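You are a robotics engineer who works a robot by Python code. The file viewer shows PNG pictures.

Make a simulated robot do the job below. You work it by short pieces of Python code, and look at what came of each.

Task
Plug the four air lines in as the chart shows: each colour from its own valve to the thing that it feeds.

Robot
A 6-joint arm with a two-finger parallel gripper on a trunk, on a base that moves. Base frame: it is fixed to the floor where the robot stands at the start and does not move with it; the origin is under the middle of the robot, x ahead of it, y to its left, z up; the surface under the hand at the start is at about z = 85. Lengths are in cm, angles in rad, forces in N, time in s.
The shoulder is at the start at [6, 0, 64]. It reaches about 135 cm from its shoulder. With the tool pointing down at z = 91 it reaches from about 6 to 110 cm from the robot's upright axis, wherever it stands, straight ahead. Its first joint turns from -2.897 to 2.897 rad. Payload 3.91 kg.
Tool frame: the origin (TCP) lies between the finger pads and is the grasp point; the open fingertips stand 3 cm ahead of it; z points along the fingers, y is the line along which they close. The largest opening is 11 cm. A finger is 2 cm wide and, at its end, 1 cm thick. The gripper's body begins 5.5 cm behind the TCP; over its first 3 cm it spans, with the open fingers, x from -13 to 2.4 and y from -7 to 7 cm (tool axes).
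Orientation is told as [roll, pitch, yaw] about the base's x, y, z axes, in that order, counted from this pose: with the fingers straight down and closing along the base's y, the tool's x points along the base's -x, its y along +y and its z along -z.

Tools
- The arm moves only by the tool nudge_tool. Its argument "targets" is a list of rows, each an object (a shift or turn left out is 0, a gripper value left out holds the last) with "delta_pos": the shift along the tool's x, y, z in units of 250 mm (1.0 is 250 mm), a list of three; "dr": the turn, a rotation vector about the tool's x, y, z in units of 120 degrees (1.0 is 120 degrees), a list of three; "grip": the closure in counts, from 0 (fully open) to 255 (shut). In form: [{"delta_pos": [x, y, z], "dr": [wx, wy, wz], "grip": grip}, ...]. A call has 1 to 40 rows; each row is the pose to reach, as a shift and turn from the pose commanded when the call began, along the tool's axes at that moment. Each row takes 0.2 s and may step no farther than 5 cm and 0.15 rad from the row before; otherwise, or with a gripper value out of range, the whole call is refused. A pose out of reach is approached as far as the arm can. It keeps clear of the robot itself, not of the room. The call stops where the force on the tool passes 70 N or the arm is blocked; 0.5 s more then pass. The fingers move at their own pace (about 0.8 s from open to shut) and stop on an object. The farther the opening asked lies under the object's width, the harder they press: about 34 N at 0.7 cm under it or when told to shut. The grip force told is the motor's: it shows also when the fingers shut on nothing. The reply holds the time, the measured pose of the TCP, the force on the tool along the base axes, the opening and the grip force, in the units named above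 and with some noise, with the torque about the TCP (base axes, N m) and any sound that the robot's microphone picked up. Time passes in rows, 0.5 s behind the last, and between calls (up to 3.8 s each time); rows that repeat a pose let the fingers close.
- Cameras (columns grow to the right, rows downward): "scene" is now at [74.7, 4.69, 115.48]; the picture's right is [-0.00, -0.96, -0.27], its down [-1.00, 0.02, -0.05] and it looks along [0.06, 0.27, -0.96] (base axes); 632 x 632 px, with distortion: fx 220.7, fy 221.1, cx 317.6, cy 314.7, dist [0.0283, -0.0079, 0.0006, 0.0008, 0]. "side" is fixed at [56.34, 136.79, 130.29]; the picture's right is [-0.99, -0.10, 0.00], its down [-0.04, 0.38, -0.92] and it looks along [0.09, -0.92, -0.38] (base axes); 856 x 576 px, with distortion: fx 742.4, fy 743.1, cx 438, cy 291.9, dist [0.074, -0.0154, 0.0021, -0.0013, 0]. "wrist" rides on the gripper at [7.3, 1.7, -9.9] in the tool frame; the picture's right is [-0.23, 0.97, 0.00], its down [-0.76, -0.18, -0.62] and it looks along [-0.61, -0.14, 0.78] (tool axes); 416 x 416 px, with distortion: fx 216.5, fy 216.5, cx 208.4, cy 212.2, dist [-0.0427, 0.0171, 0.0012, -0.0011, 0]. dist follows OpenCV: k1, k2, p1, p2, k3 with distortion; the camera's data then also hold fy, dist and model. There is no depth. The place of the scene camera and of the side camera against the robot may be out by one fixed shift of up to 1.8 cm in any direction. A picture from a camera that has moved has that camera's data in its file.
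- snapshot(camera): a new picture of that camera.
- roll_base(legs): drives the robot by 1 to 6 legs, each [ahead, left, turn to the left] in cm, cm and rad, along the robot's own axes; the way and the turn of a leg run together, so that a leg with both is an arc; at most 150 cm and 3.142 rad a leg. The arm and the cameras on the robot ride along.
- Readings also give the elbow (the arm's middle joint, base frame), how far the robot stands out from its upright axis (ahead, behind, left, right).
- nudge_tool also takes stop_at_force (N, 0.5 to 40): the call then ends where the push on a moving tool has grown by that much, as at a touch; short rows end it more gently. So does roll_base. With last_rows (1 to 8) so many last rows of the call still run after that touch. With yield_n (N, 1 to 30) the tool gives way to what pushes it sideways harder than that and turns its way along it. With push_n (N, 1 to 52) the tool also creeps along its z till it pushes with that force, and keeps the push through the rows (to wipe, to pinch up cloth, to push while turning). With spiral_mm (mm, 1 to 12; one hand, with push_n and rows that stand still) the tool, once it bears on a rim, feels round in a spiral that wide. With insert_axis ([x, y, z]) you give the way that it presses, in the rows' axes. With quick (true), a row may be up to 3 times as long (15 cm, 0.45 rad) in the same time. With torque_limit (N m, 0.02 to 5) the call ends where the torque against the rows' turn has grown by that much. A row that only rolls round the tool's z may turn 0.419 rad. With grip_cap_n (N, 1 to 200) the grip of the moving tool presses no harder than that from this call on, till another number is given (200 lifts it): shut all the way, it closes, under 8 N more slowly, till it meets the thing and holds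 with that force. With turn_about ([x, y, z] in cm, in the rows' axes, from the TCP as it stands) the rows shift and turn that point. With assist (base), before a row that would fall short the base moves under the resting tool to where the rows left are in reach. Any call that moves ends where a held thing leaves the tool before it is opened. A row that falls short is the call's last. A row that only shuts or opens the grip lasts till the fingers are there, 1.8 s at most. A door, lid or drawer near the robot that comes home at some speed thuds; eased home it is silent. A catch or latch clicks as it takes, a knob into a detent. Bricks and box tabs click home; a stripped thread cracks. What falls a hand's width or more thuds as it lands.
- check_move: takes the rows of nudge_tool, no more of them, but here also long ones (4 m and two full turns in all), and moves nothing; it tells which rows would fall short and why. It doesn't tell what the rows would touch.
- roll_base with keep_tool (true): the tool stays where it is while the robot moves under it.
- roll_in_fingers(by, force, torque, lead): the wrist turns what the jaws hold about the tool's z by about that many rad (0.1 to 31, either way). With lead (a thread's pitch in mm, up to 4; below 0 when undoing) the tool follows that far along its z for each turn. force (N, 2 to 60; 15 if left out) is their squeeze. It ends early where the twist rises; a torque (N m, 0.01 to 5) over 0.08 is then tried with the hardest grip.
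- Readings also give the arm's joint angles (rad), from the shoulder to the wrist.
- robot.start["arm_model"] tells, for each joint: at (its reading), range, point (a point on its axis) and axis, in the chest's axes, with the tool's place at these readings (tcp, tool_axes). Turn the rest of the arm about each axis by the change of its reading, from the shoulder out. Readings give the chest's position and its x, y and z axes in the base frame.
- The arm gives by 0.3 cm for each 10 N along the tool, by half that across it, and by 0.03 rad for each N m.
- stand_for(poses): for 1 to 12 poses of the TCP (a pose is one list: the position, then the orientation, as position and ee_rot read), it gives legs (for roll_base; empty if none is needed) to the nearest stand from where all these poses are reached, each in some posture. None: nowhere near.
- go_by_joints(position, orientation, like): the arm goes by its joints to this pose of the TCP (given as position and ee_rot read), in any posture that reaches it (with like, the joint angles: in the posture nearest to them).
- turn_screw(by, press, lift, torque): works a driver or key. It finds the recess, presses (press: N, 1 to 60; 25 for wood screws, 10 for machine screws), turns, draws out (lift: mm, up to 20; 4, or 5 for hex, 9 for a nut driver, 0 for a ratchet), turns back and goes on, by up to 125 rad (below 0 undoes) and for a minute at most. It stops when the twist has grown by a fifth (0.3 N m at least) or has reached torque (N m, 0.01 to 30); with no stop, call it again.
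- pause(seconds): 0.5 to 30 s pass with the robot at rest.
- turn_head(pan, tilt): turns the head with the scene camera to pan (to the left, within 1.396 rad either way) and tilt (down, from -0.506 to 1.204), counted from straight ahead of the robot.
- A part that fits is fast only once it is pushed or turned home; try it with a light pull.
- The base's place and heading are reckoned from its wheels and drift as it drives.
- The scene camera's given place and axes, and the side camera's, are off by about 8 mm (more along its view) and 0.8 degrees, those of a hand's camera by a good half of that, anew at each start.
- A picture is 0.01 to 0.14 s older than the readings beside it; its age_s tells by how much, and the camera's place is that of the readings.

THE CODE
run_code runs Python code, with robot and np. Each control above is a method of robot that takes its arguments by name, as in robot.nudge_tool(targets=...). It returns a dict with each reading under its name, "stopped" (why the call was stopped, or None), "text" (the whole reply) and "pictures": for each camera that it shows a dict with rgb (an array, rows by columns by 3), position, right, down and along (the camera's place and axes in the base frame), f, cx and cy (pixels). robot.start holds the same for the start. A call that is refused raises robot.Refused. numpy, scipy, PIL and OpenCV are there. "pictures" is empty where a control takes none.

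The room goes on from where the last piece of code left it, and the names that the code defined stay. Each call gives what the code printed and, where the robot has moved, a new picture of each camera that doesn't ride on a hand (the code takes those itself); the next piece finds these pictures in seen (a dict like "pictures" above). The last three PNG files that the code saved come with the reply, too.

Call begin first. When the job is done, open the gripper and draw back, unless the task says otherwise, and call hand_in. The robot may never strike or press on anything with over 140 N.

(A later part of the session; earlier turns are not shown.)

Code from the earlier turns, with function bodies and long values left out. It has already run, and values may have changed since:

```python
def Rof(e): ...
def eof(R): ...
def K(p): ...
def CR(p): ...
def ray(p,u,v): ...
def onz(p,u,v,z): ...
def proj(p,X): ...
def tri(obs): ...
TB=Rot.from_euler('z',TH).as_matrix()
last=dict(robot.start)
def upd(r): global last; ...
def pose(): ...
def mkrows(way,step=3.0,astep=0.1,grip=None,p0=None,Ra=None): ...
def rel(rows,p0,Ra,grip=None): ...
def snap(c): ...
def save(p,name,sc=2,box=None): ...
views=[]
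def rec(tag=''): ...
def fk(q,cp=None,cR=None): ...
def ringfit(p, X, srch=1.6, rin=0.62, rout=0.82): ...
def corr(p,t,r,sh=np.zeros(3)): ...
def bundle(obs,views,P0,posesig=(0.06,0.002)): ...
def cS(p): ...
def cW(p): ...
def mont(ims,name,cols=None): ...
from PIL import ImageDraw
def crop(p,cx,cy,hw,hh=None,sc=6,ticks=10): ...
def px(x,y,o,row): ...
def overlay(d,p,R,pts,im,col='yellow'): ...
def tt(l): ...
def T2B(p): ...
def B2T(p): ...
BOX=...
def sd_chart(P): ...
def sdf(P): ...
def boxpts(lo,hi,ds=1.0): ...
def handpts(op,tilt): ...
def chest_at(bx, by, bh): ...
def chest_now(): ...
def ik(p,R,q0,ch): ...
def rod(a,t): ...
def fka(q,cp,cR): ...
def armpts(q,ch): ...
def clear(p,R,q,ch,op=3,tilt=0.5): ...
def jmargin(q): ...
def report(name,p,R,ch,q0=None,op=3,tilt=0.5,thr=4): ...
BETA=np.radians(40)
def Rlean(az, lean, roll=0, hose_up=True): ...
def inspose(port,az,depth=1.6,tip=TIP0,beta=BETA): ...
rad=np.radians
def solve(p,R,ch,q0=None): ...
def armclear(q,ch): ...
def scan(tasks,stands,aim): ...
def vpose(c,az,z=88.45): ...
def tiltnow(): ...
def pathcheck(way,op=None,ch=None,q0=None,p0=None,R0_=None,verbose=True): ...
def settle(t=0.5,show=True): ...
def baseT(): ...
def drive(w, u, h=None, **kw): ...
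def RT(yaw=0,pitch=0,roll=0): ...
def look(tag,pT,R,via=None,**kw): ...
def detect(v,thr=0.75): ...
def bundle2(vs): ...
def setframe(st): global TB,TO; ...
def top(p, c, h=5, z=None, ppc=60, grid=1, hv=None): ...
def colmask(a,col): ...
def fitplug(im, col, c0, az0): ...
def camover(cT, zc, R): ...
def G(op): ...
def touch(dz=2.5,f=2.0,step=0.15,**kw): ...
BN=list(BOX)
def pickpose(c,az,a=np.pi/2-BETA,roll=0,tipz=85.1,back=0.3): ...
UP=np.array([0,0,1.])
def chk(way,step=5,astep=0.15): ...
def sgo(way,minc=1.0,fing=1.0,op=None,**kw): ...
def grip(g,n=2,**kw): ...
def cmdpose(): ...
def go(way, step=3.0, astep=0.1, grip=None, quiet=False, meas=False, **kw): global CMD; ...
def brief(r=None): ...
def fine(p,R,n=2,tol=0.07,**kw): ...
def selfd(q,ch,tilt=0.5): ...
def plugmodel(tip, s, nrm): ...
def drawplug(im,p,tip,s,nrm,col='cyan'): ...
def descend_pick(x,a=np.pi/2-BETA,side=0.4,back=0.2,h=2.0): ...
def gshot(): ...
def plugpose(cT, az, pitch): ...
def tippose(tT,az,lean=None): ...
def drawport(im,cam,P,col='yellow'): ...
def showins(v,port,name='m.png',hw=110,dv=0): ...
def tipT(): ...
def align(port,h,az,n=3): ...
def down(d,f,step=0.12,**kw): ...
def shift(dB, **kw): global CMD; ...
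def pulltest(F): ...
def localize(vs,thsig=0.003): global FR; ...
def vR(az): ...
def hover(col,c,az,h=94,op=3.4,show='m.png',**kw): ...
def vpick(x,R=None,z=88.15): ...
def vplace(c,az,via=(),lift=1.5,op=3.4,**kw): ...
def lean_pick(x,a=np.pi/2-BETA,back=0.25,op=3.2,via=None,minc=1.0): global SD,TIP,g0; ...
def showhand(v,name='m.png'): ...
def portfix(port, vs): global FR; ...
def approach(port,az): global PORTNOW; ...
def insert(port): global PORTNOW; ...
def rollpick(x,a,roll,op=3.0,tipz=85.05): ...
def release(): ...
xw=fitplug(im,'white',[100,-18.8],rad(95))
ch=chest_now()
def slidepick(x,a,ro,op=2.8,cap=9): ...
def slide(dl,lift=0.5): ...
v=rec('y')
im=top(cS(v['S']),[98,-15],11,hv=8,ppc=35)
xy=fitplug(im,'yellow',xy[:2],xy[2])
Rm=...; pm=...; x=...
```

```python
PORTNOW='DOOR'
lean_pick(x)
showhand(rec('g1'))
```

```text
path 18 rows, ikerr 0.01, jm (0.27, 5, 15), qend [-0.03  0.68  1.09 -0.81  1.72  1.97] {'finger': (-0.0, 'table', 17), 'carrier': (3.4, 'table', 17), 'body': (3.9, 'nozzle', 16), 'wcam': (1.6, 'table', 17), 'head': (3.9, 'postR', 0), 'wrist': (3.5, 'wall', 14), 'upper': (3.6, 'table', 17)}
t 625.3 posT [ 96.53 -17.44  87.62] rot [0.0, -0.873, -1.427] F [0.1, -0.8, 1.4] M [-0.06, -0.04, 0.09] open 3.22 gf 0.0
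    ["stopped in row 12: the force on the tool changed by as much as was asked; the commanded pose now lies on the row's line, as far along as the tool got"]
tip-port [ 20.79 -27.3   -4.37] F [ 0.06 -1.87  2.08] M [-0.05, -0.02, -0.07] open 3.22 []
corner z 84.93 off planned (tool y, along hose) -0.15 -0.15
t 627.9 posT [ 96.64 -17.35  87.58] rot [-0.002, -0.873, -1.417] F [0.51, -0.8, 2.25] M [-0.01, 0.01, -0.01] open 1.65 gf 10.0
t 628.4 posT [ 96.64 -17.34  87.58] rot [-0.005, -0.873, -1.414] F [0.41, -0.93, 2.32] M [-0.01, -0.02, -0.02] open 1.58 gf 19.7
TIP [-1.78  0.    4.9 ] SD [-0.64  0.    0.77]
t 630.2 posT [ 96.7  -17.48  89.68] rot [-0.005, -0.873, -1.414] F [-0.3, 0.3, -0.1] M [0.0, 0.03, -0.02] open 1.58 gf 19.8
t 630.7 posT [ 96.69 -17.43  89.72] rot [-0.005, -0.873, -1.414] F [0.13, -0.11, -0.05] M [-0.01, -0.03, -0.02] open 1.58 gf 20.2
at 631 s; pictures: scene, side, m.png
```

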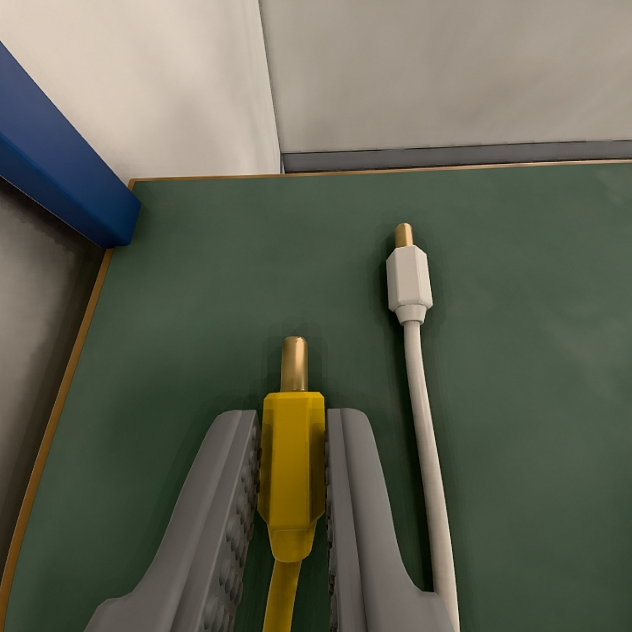

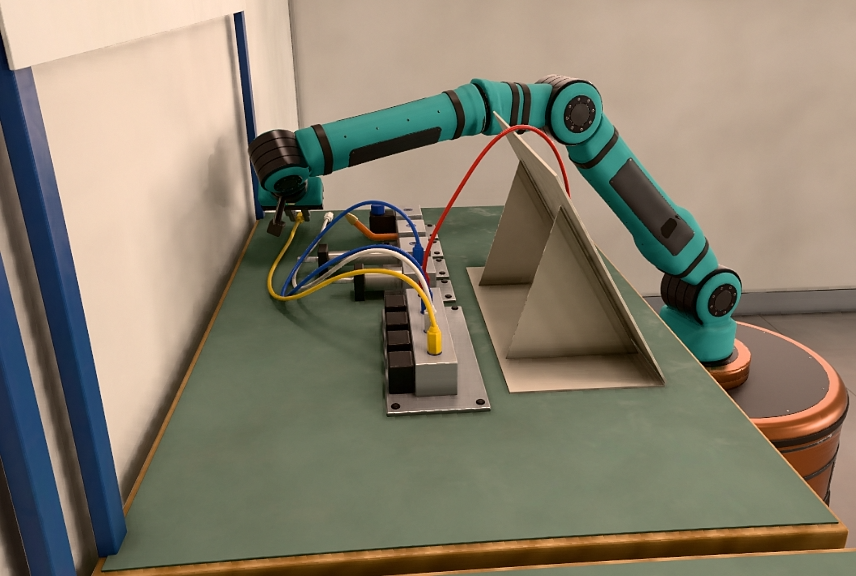

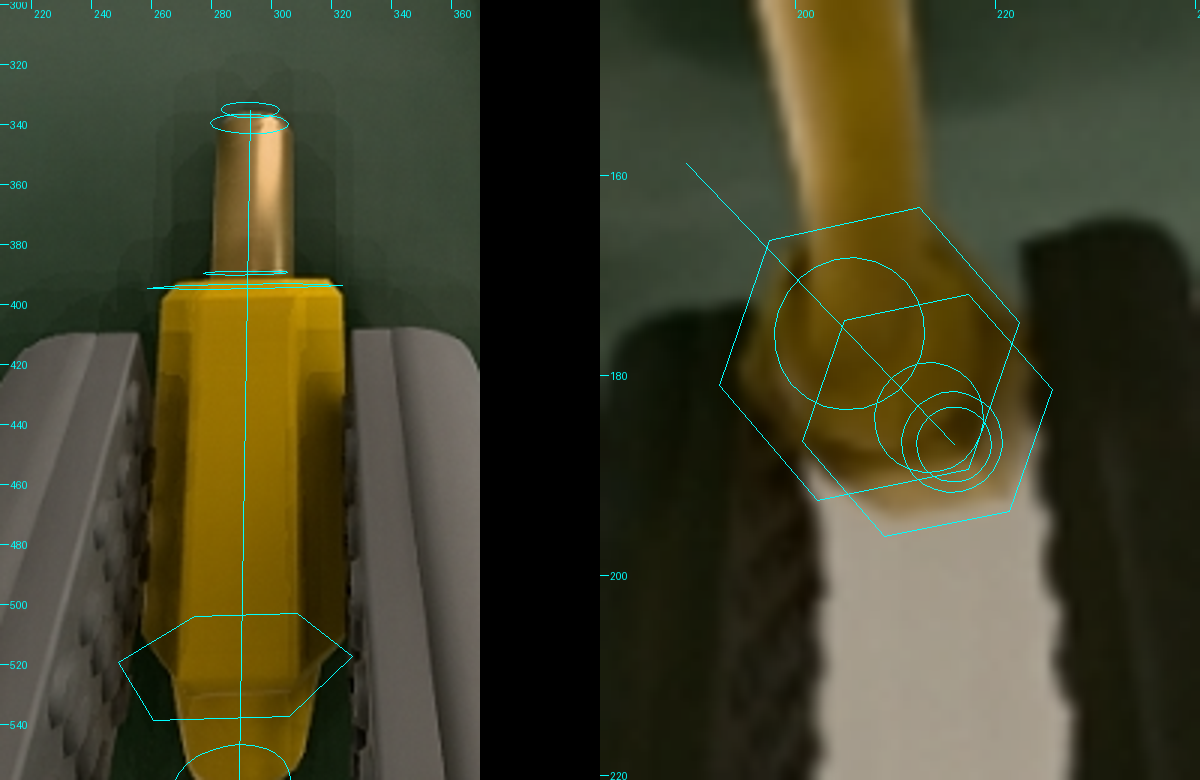

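```python
TIP=np.array([-1.68,0.02,4.95]);SD=np.array([-np.sin(BETA),0,np.cos(BETA)])
az=rad(-112)
way=[plugpose([96.5,-16.5,91],rad(-94),rad(-35)),plugpose([96.5,-13,95.5],rad(-98),rad(-12)),plugpose([94,-9,101],rad(-102),rad(15)),tippose([87,-3,106],rad(-108),rad(35)),tippose([80,3,106],az)]
way2=[tippose([76,4.9,101],az),tippose([75.5,4.9,97],az)]
pathcheck(way+way2+[tippose([75.5,4.9,88.5],az)])
sgo(way,step=1.2,astep=0.06,minc=1.5);settle(0.5);save(snap('side'),'d.png',3,(240,0,600,380))
```

```text
path 49 rows, ikerr 0.02, jm (0.27, 5, 0), qend [-0.05  0.14  1.74  0.68  0.87  1.95] {'finger': (0.2, 'bDOOR', 48), 'head': (0.8, 'bBLOW', 48), 'wrist': (2.7, 'sign', 12)}
path 35 rows, ikerr 0.00, jm (0.27, 5, 0), qend [-0.01  0.19  1.37  0.58  1.16  2.13] {'finger': (2.7, 'table', 0), 'wrist': (2.7, 'sign', 12)}
t 639.0 posT [ 79.25   1.09 110.96] rot [-0.007, 0.7, -1.76] F [0.1, -0.3, 0.4] M [0.01, -0.05, 0.0] open 1.58 gf 20.1
t 639.5 posT [ 79.23   1.1  110.99] rot [-0.006, 0.701, -1.755] F [0.06, 0.14, -0.67] M [0.0, 0.02, -0.01] open 1.58 gf 19.3
at 640 s; pictures: scene, side, d.png
```

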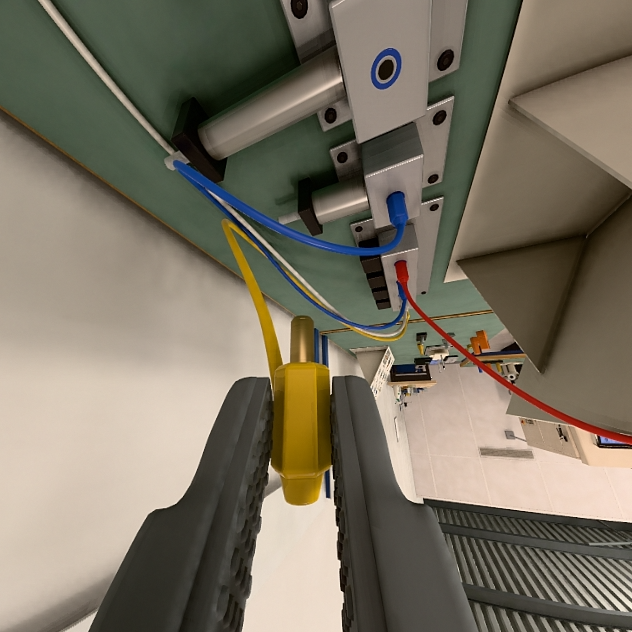

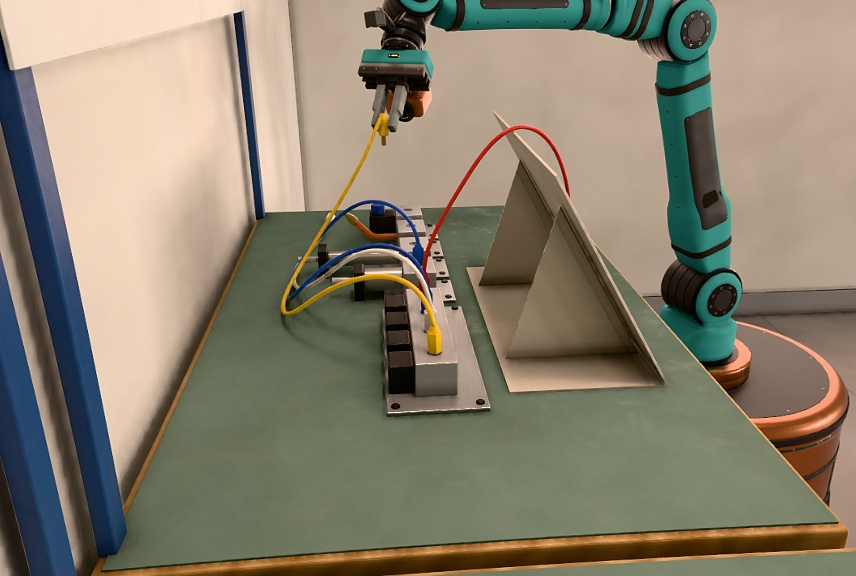

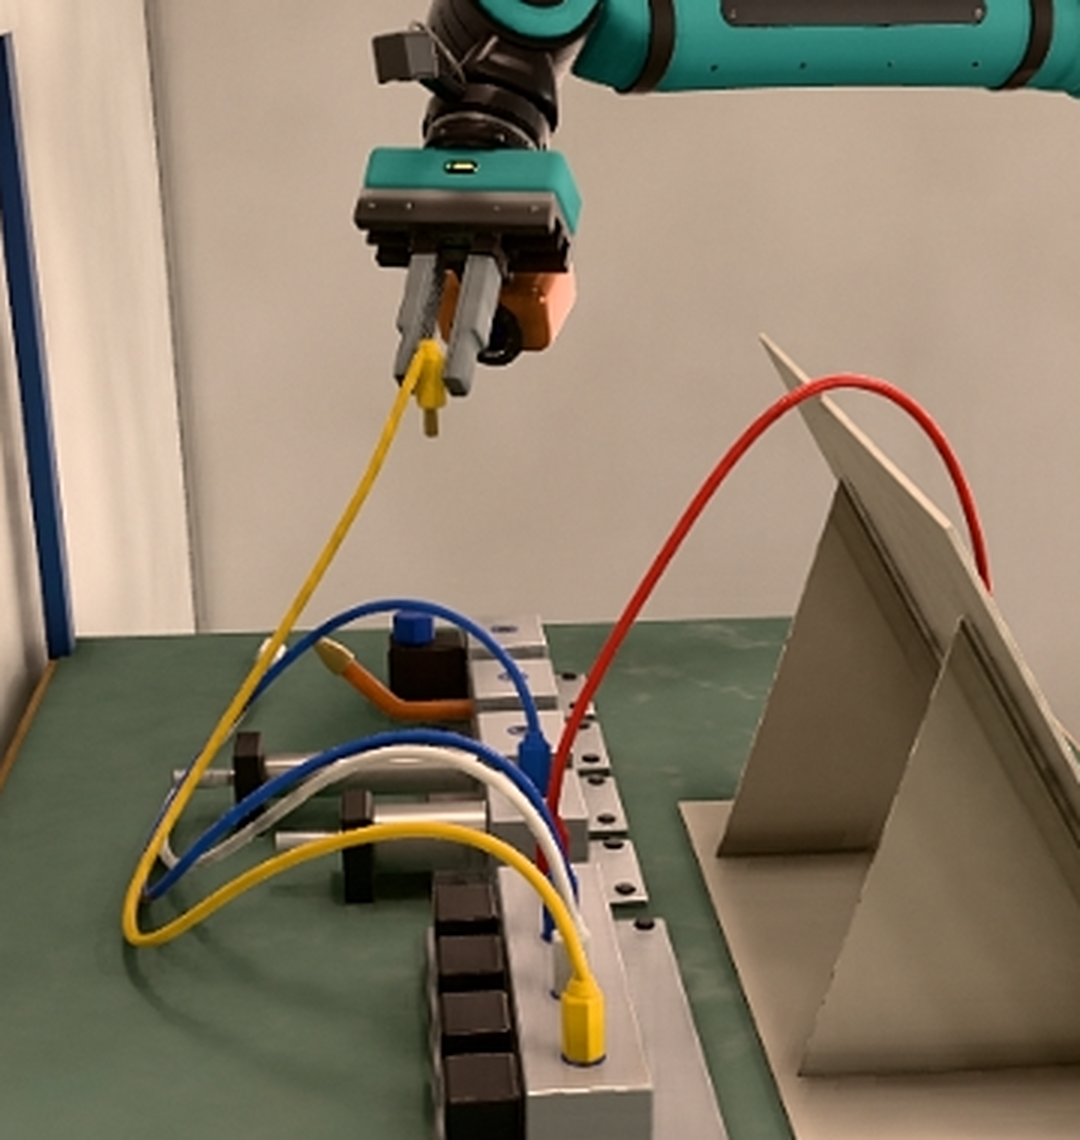

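```python
w=snap('wrist');d=snap('side');s=snap('scene')
mont([crop(w,208,130,120,130,sc=4,ticks=0),crop(d,378,135,40,43,sc=12,ticks=0)],'m.png');settle(2)
```

```text
t 641.5 posT [ 79.24   1.1  110.99] rot [-0.006, 0.701, -1.755] F [0.0, 0.07, -0.29] M [0.01, 0.04, 0.02] open 1.58 gf 20.3
at 642 s; pictures: scene, side, m.png
```

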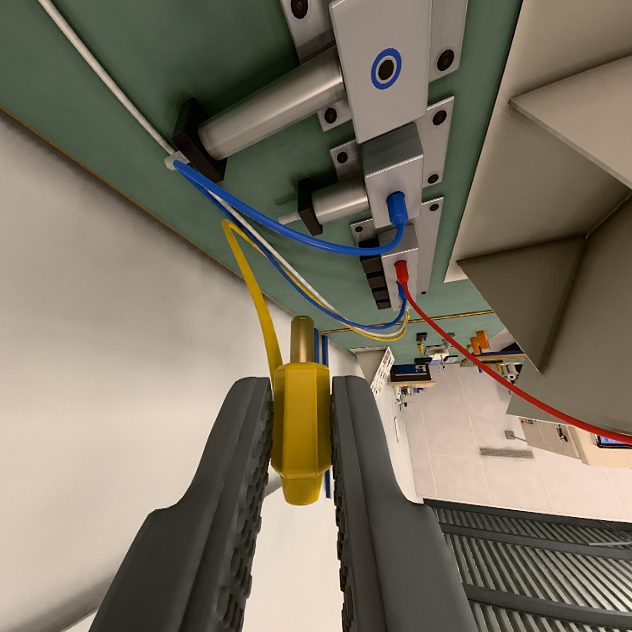

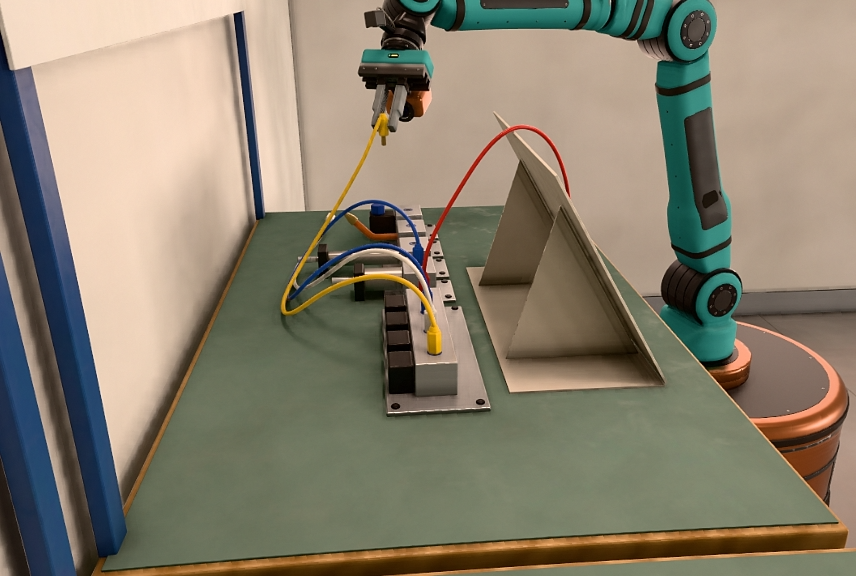

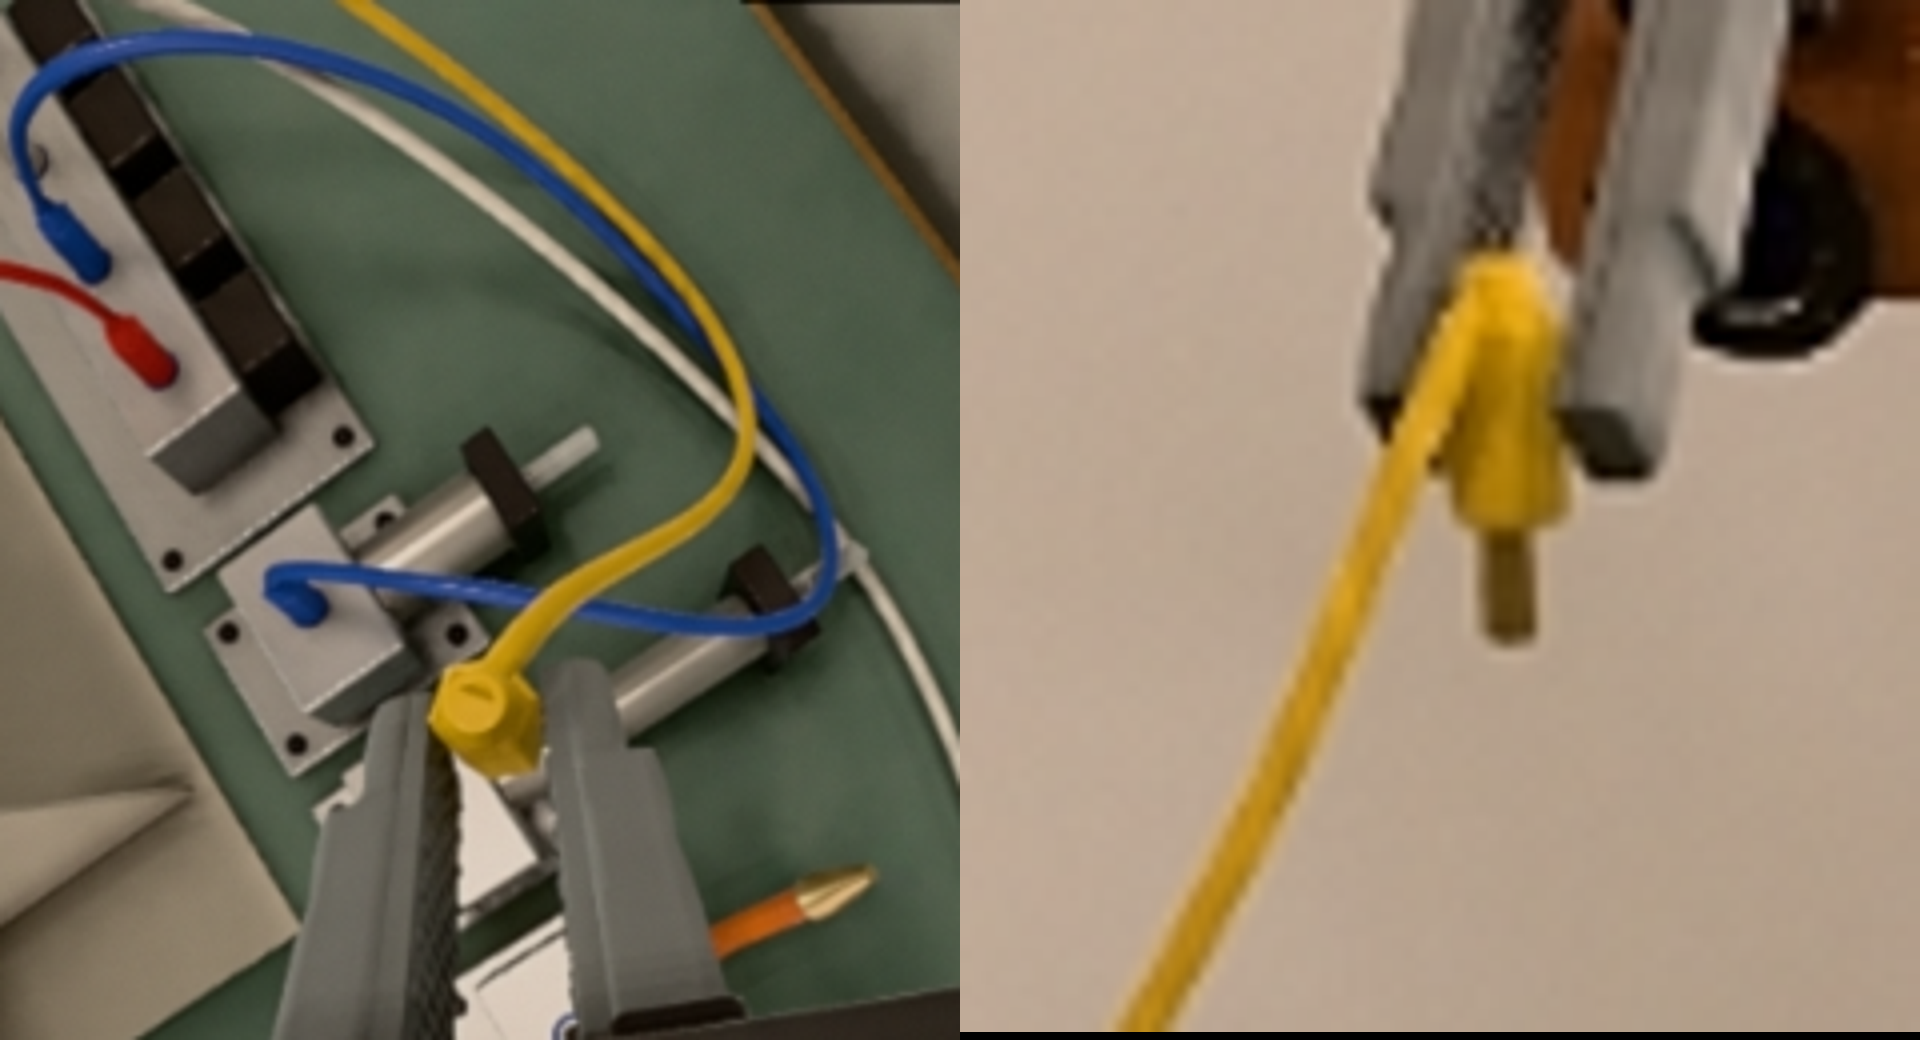

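```python
def kshot():
    w=snap('wrist');d=snap('side');p,R=pose();u=proj(d,p+2*R[:,2])[0]
    return [crop(w,208,140,80,80,sc=3,ticks=0),crop(d,u[0],u[1]+10,40,40,sc=6,ticks=0)]
ims=[]
for wp in (way[3],way[2],way[1],way[0]):
    sgo([wp],step=1.2,astep=0.06,minc=1.5,quiet=True);settle(0.5,show=False);ims+=kshot()
mont(ims,'m.png',4)
```

```text
path 7 rows, ikerr 0.00, jm (0.65, 5, 6), qend [0.08 0.33 1.16 0.53 1.35 2.06] {}
path 8 rows, ikerr 0.00, jm (0.44, 5, 7), qend [0.1  0.52 0.95 0.24 1.57 1.98] {}
path 8 rows, ikerr 0.00, jm (0.28, 5, 7), qend [ 0.04  0.63  0.85 -0.2   1.73  1.94] {'wrist': (2.7, 'sign', 5)}
path 7 rows, ikerr 0.00, jm (0.27, 5, 0), qend [-0.01  0.65  0.97 -0.57  1.74  1.91] {'wrist': (3.5, 'sign', 0)}
at 652 s; pictures: scene, side, m.png
```

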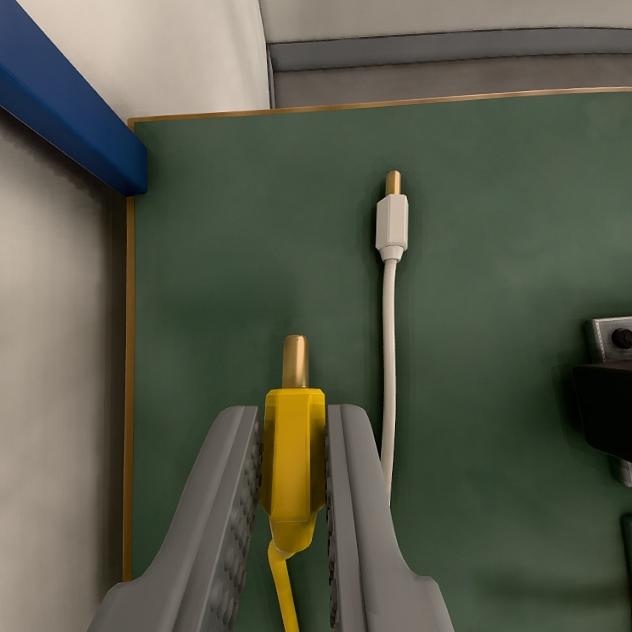

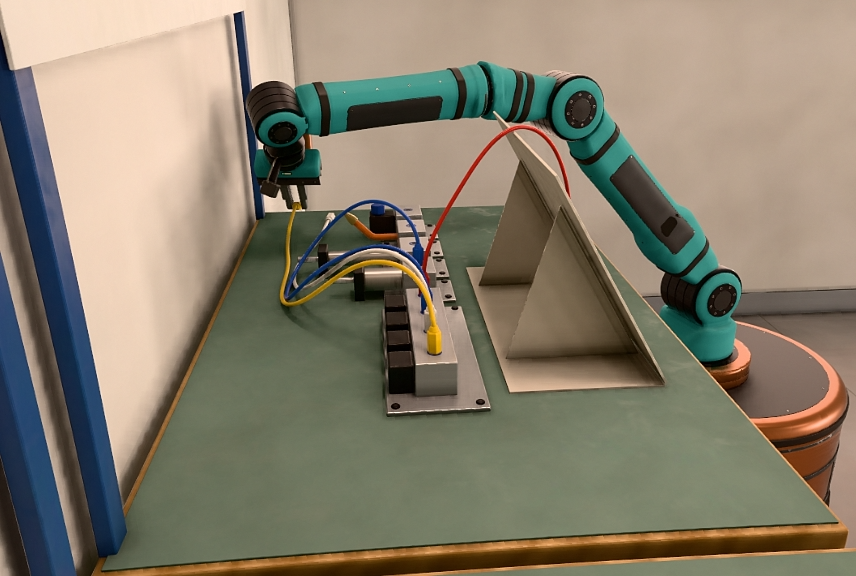

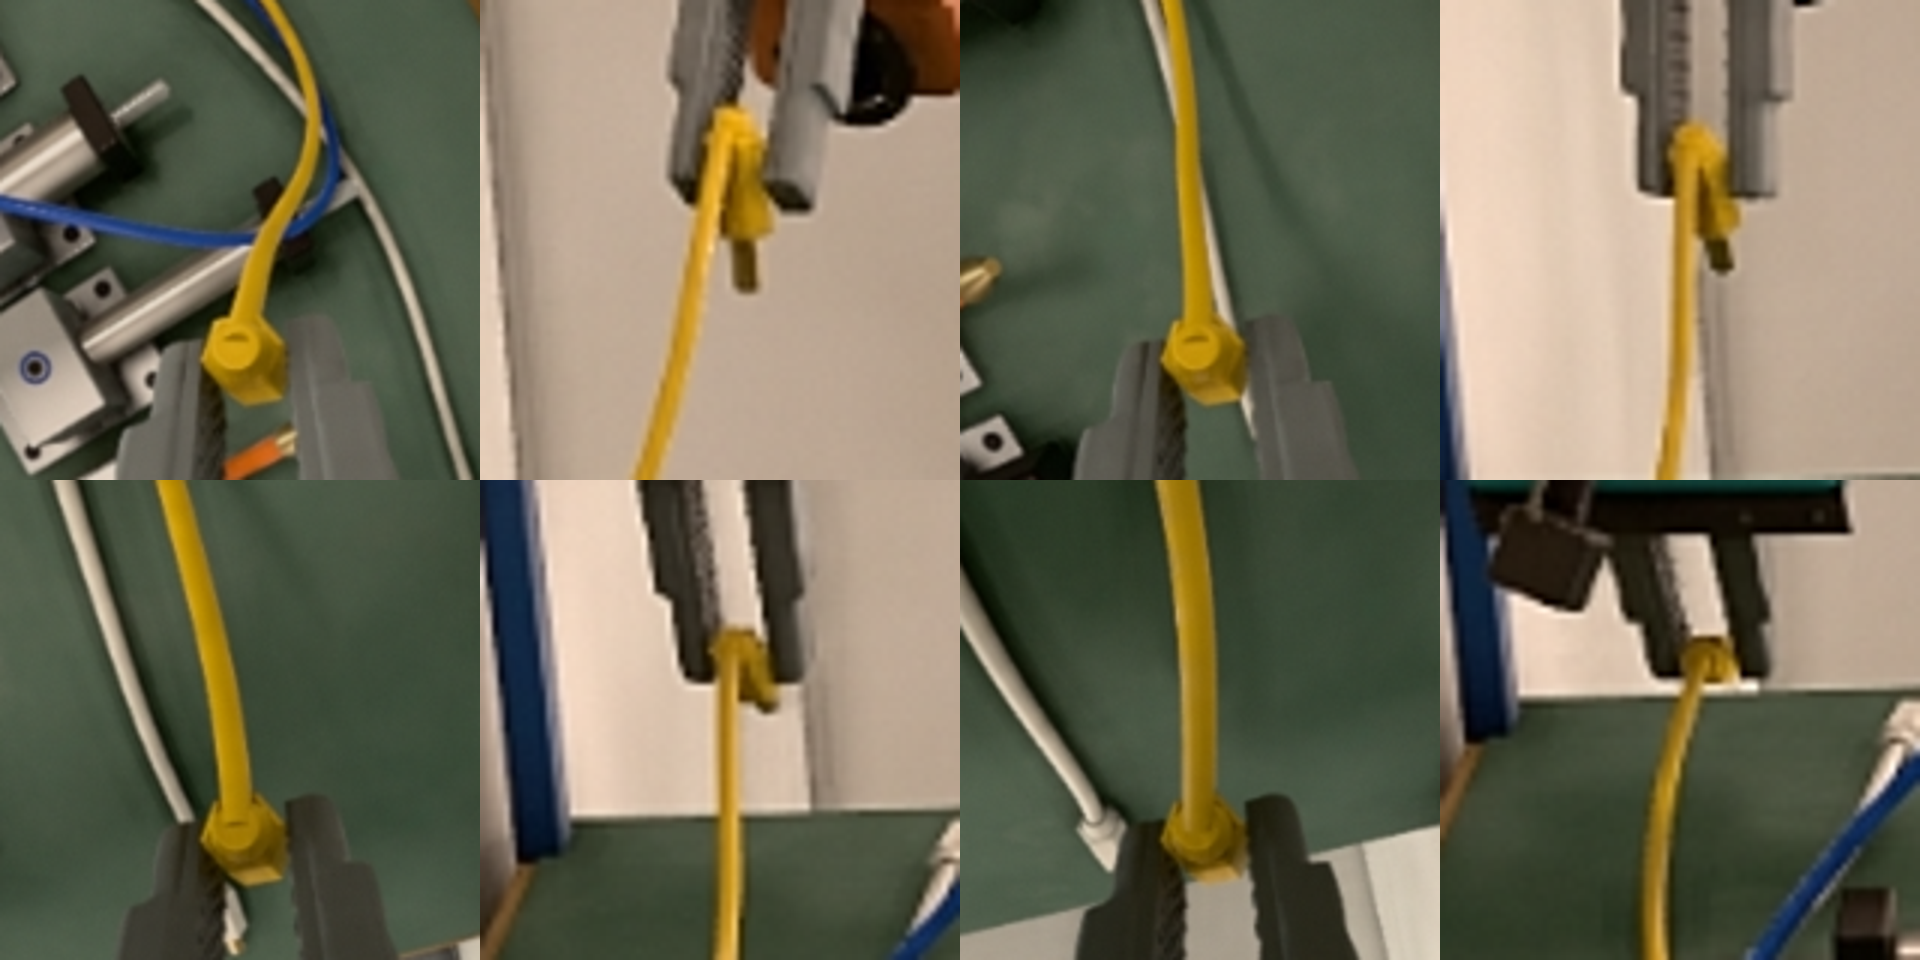

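```python
import inspect
v=rec('now');showhand(v,'m.png')
from PIL import Image
Image.fromarray(v['S']['rgb']).resize((1264,1264),Image.LANCZOS).save('s.png')
d=snap('side');Image.fromarray(d['rgb']).save('d.png')
print(last['opening'],last['position'],last['ee_rot'],B2T(np.array(last['position'])),TIP,SD)
print([k for k in last])
```

```text
1.58 [97.18, 5.0, 93.3] [0.004, -0.61, -1.44] [ 96.64 -15.07  93.3 ] [-1.68  0.02  4.95] [-0.64  0.    0.77]
['stopped', 'text', 't', 'position', 'ee_rot', 'ft_force', 'mean force', 'ft_torque', 'opening', 'grasp_force', 'joint angles', 'elbow', 'robot x, y, heading', 'stands out', 'chest position', 'chest axes', 'head pan, tilt', 'pictures']
at 652 s; pictures: m.png, s.png, d.png
```

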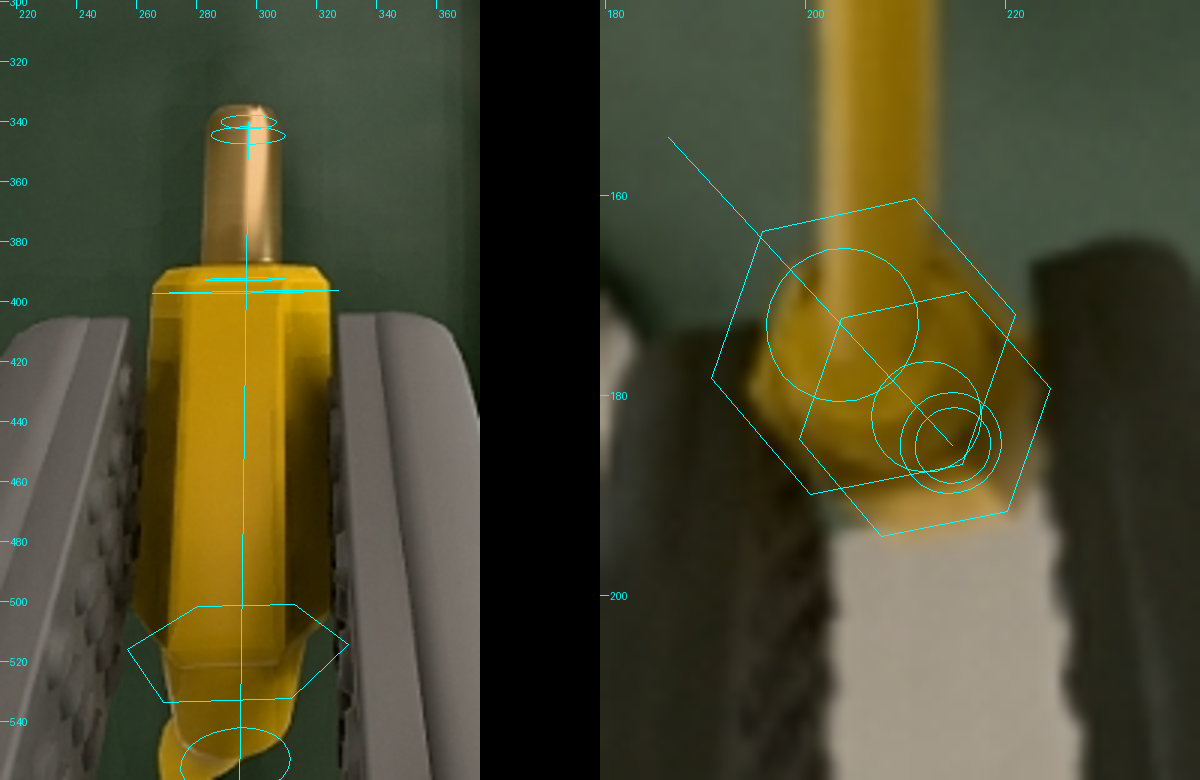

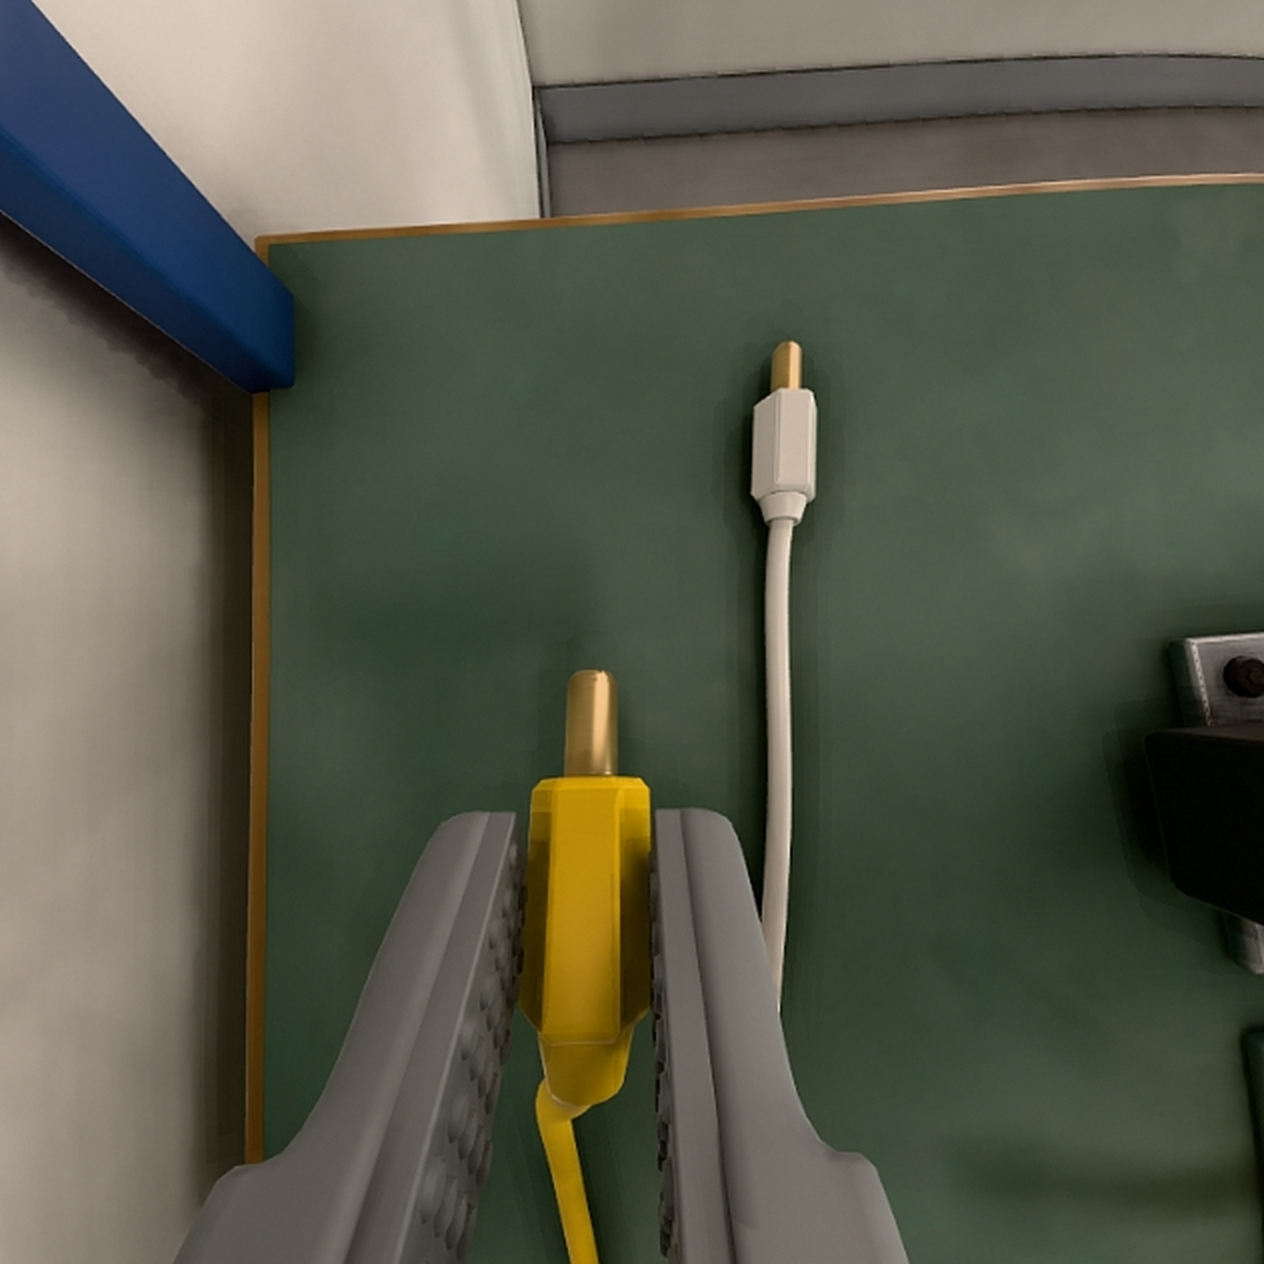

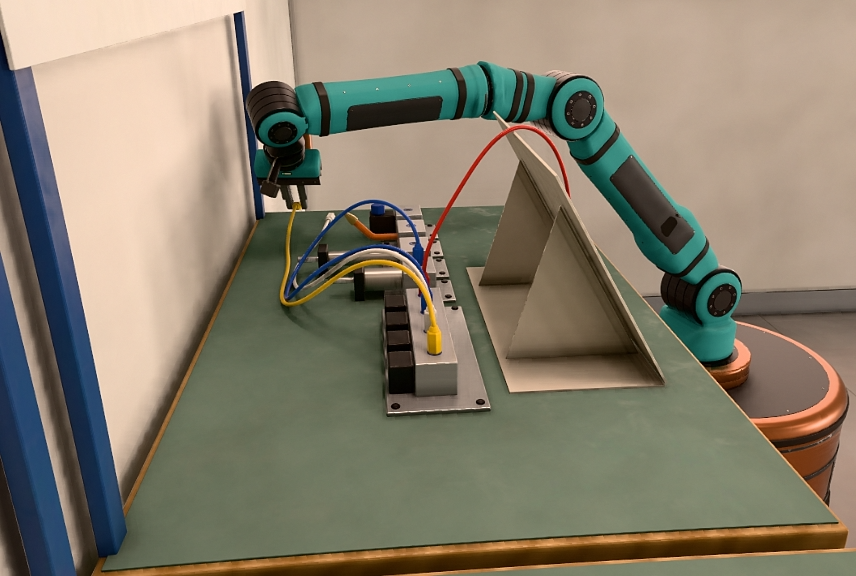

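```python
for i,v in enumerate(views): print(i,v['tag'],np.round(B2T(v['pos']),1),v['head'],end=' | ')
print()
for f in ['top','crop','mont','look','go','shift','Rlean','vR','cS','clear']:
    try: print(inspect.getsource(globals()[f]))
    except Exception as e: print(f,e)
```

```text
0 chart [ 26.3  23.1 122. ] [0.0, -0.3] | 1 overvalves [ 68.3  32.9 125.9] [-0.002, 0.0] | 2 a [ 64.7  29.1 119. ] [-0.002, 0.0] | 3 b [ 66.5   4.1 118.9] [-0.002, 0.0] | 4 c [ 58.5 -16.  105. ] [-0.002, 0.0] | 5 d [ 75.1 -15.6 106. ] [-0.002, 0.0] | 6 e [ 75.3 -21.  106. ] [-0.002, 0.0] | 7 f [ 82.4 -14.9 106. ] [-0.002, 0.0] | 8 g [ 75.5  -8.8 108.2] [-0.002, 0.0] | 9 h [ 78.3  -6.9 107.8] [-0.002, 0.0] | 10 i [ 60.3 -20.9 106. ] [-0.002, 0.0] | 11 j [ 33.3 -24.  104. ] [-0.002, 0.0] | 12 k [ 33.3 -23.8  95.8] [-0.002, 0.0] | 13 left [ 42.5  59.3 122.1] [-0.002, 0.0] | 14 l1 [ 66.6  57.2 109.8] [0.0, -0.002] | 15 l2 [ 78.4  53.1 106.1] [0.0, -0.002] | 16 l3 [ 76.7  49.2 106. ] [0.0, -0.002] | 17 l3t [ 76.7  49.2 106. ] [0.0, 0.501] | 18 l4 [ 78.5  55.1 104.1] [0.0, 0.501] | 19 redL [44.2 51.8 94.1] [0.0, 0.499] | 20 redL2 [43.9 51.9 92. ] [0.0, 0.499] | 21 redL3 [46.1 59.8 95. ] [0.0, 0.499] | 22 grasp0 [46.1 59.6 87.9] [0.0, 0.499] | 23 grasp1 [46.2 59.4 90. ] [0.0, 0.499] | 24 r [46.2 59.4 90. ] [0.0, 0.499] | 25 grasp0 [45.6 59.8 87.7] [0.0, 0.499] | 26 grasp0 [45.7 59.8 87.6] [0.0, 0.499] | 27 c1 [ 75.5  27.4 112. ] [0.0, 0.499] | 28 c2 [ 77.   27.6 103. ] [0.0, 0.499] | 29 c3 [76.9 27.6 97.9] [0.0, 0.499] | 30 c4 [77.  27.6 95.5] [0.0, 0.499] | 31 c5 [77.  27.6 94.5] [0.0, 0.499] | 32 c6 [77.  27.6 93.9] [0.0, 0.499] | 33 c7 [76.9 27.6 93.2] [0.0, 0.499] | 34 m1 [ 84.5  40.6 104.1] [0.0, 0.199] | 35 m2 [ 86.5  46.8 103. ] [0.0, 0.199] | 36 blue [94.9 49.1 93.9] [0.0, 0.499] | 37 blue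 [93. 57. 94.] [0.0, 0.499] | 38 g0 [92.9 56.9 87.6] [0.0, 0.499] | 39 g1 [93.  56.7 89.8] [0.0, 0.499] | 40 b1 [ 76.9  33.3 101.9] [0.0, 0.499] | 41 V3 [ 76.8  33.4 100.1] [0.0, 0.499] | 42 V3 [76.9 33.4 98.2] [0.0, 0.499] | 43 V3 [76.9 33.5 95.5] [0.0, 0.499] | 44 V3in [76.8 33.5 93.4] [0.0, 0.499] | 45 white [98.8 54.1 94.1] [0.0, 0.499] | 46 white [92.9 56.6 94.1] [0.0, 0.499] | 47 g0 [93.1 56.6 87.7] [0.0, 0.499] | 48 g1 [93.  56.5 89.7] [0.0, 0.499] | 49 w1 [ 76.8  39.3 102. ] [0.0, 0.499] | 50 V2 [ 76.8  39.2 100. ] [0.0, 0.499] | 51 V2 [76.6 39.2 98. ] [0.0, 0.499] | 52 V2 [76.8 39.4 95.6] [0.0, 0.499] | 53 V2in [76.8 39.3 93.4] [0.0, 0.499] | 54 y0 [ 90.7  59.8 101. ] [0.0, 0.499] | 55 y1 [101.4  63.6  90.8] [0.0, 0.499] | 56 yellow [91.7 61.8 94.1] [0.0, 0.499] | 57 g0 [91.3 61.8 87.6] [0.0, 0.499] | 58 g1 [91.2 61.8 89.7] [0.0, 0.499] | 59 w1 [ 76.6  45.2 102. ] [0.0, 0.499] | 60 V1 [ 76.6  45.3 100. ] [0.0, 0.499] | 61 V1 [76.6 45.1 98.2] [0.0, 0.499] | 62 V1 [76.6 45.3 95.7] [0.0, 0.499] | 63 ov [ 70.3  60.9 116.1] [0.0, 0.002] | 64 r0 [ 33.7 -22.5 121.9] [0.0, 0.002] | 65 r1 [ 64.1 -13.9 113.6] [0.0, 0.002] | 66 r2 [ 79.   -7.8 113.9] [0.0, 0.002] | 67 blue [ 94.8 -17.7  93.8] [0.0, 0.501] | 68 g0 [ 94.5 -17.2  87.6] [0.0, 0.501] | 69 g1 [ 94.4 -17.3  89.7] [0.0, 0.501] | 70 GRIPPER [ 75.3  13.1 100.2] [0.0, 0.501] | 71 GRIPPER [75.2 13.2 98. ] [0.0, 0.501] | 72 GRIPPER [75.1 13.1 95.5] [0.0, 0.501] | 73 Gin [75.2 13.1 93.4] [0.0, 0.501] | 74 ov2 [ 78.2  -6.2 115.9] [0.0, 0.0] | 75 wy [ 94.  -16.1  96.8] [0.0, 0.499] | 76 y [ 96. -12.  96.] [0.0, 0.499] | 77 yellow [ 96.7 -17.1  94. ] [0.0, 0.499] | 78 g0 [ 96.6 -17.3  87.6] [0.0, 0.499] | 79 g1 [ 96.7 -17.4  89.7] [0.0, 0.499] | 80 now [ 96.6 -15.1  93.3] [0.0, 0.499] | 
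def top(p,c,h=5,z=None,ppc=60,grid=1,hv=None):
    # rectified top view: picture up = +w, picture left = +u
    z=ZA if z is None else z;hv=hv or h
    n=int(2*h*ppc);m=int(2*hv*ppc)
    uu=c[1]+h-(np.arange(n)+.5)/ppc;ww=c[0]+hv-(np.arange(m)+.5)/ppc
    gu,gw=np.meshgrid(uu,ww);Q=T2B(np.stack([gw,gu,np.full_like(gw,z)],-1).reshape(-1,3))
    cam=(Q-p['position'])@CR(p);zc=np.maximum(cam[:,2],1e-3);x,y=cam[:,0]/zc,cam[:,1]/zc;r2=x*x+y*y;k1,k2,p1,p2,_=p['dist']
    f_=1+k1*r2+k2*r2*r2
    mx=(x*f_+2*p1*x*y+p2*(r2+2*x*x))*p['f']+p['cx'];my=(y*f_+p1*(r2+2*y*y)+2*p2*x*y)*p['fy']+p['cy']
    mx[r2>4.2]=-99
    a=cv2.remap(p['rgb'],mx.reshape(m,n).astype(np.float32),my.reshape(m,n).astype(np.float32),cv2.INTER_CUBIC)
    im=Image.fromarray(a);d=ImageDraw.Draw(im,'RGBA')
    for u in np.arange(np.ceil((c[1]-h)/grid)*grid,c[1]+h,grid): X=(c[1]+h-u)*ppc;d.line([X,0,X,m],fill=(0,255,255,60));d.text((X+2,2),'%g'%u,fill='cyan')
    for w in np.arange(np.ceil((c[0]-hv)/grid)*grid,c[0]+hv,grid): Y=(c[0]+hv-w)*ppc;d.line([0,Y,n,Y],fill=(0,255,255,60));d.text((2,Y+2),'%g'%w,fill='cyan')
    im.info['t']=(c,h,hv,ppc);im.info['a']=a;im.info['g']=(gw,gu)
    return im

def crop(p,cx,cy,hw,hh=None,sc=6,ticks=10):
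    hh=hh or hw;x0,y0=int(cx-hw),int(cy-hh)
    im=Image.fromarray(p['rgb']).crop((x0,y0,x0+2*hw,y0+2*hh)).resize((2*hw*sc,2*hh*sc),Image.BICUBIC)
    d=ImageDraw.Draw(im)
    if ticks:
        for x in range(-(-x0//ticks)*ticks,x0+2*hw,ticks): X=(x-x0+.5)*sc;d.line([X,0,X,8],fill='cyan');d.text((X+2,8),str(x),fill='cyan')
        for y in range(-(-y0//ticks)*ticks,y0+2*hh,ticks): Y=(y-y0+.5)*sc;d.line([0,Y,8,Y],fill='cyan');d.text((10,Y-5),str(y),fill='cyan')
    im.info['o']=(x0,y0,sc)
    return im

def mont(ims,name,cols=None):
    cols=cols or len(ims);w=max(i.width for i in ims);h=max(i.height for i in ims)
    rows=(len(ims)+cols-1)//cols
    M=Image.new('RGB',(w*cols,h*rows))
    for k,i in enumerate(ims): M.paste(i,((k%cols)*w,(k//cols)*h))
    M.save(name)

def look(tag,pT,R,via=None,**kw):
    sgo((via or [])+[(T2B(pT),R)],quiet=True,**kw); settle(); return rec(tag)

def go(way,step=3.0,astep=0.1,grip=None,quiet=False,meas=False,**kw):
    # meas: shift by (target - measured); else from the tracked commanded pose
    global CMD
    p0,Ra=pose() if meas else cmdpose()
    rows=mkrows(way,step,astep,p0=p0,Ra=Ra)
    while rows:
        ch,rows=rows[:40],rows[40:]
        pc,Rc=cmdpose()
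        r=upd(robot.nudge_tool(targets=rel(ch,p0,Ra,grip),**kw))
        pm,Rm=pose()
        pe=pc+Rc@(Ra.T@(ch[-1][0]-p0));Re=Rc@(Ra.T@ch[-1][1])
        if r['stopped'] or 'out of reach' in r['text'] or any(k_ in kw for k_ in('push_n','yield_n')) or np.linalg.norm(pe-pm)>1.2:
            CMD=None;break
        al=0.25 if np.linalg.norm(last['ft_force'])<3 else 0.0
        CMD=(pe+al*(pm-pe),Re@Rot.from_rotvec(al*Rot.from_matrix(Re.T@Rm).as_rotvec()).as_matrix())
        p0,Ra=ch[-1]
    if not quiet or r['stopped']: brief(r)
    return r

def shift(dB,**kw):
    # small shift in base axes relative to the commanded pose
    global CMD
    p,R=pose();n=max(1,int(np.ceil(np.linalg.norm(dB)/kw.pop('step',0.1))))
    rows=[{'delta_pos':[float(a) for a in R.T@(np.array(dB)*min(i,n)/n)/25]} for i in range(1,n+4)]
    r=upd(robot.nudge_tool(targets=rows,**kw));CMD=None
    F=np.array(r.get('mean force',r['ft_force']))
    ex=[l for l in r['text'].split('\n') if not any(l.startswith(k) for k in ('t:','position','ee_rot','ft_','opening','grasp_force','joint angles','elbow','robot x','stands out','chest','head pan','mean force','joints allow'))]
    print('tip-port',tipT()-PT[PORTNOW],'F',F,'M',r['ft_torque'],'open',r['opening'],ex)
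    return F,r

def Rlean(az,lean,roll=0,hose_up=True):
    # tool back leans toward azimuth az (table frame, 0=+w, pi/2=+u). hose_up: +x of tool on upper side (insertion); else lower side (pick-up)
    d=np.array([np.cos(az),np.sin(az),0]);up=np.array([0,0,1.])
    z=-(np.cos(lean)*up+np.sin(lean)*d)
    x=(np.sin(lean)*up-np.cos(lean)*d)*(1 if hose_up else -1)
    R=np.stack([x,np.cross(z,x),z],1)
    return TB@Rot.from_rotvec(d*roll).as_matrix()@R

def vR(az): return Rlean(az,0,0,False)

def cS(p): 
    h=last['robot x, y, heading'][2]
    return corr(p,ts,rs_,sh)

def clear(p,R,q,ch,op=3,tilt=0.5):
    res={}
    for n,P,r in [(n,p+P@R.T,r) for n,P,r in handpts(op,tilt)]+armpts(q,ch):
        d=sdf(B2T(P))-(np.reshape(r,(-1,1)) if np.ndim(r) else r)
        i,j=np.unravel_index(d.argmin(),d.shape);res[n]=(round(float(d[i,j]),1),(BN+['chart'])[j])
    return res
at 652 s; pictures: none, as the robot has not moved
```

```python
ims=[]
for i in (7,9,66,75,76,77):
    im=top(cS(views[i]['S']),[95,-12],12,hv=8,ppc=25,grid=4)
    ImageDraw.Draw(im).text((30,30),f"{i} {views[i]['tag']}",fill='white');ims.append(im)
mont(ims,'m.png',cols=2)
d=snap('side');crop(d,320,250,70,70,sc=7,ticks=20).save('d.png')
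```

```text
at 652 s; pictures: m.png, d.png
```

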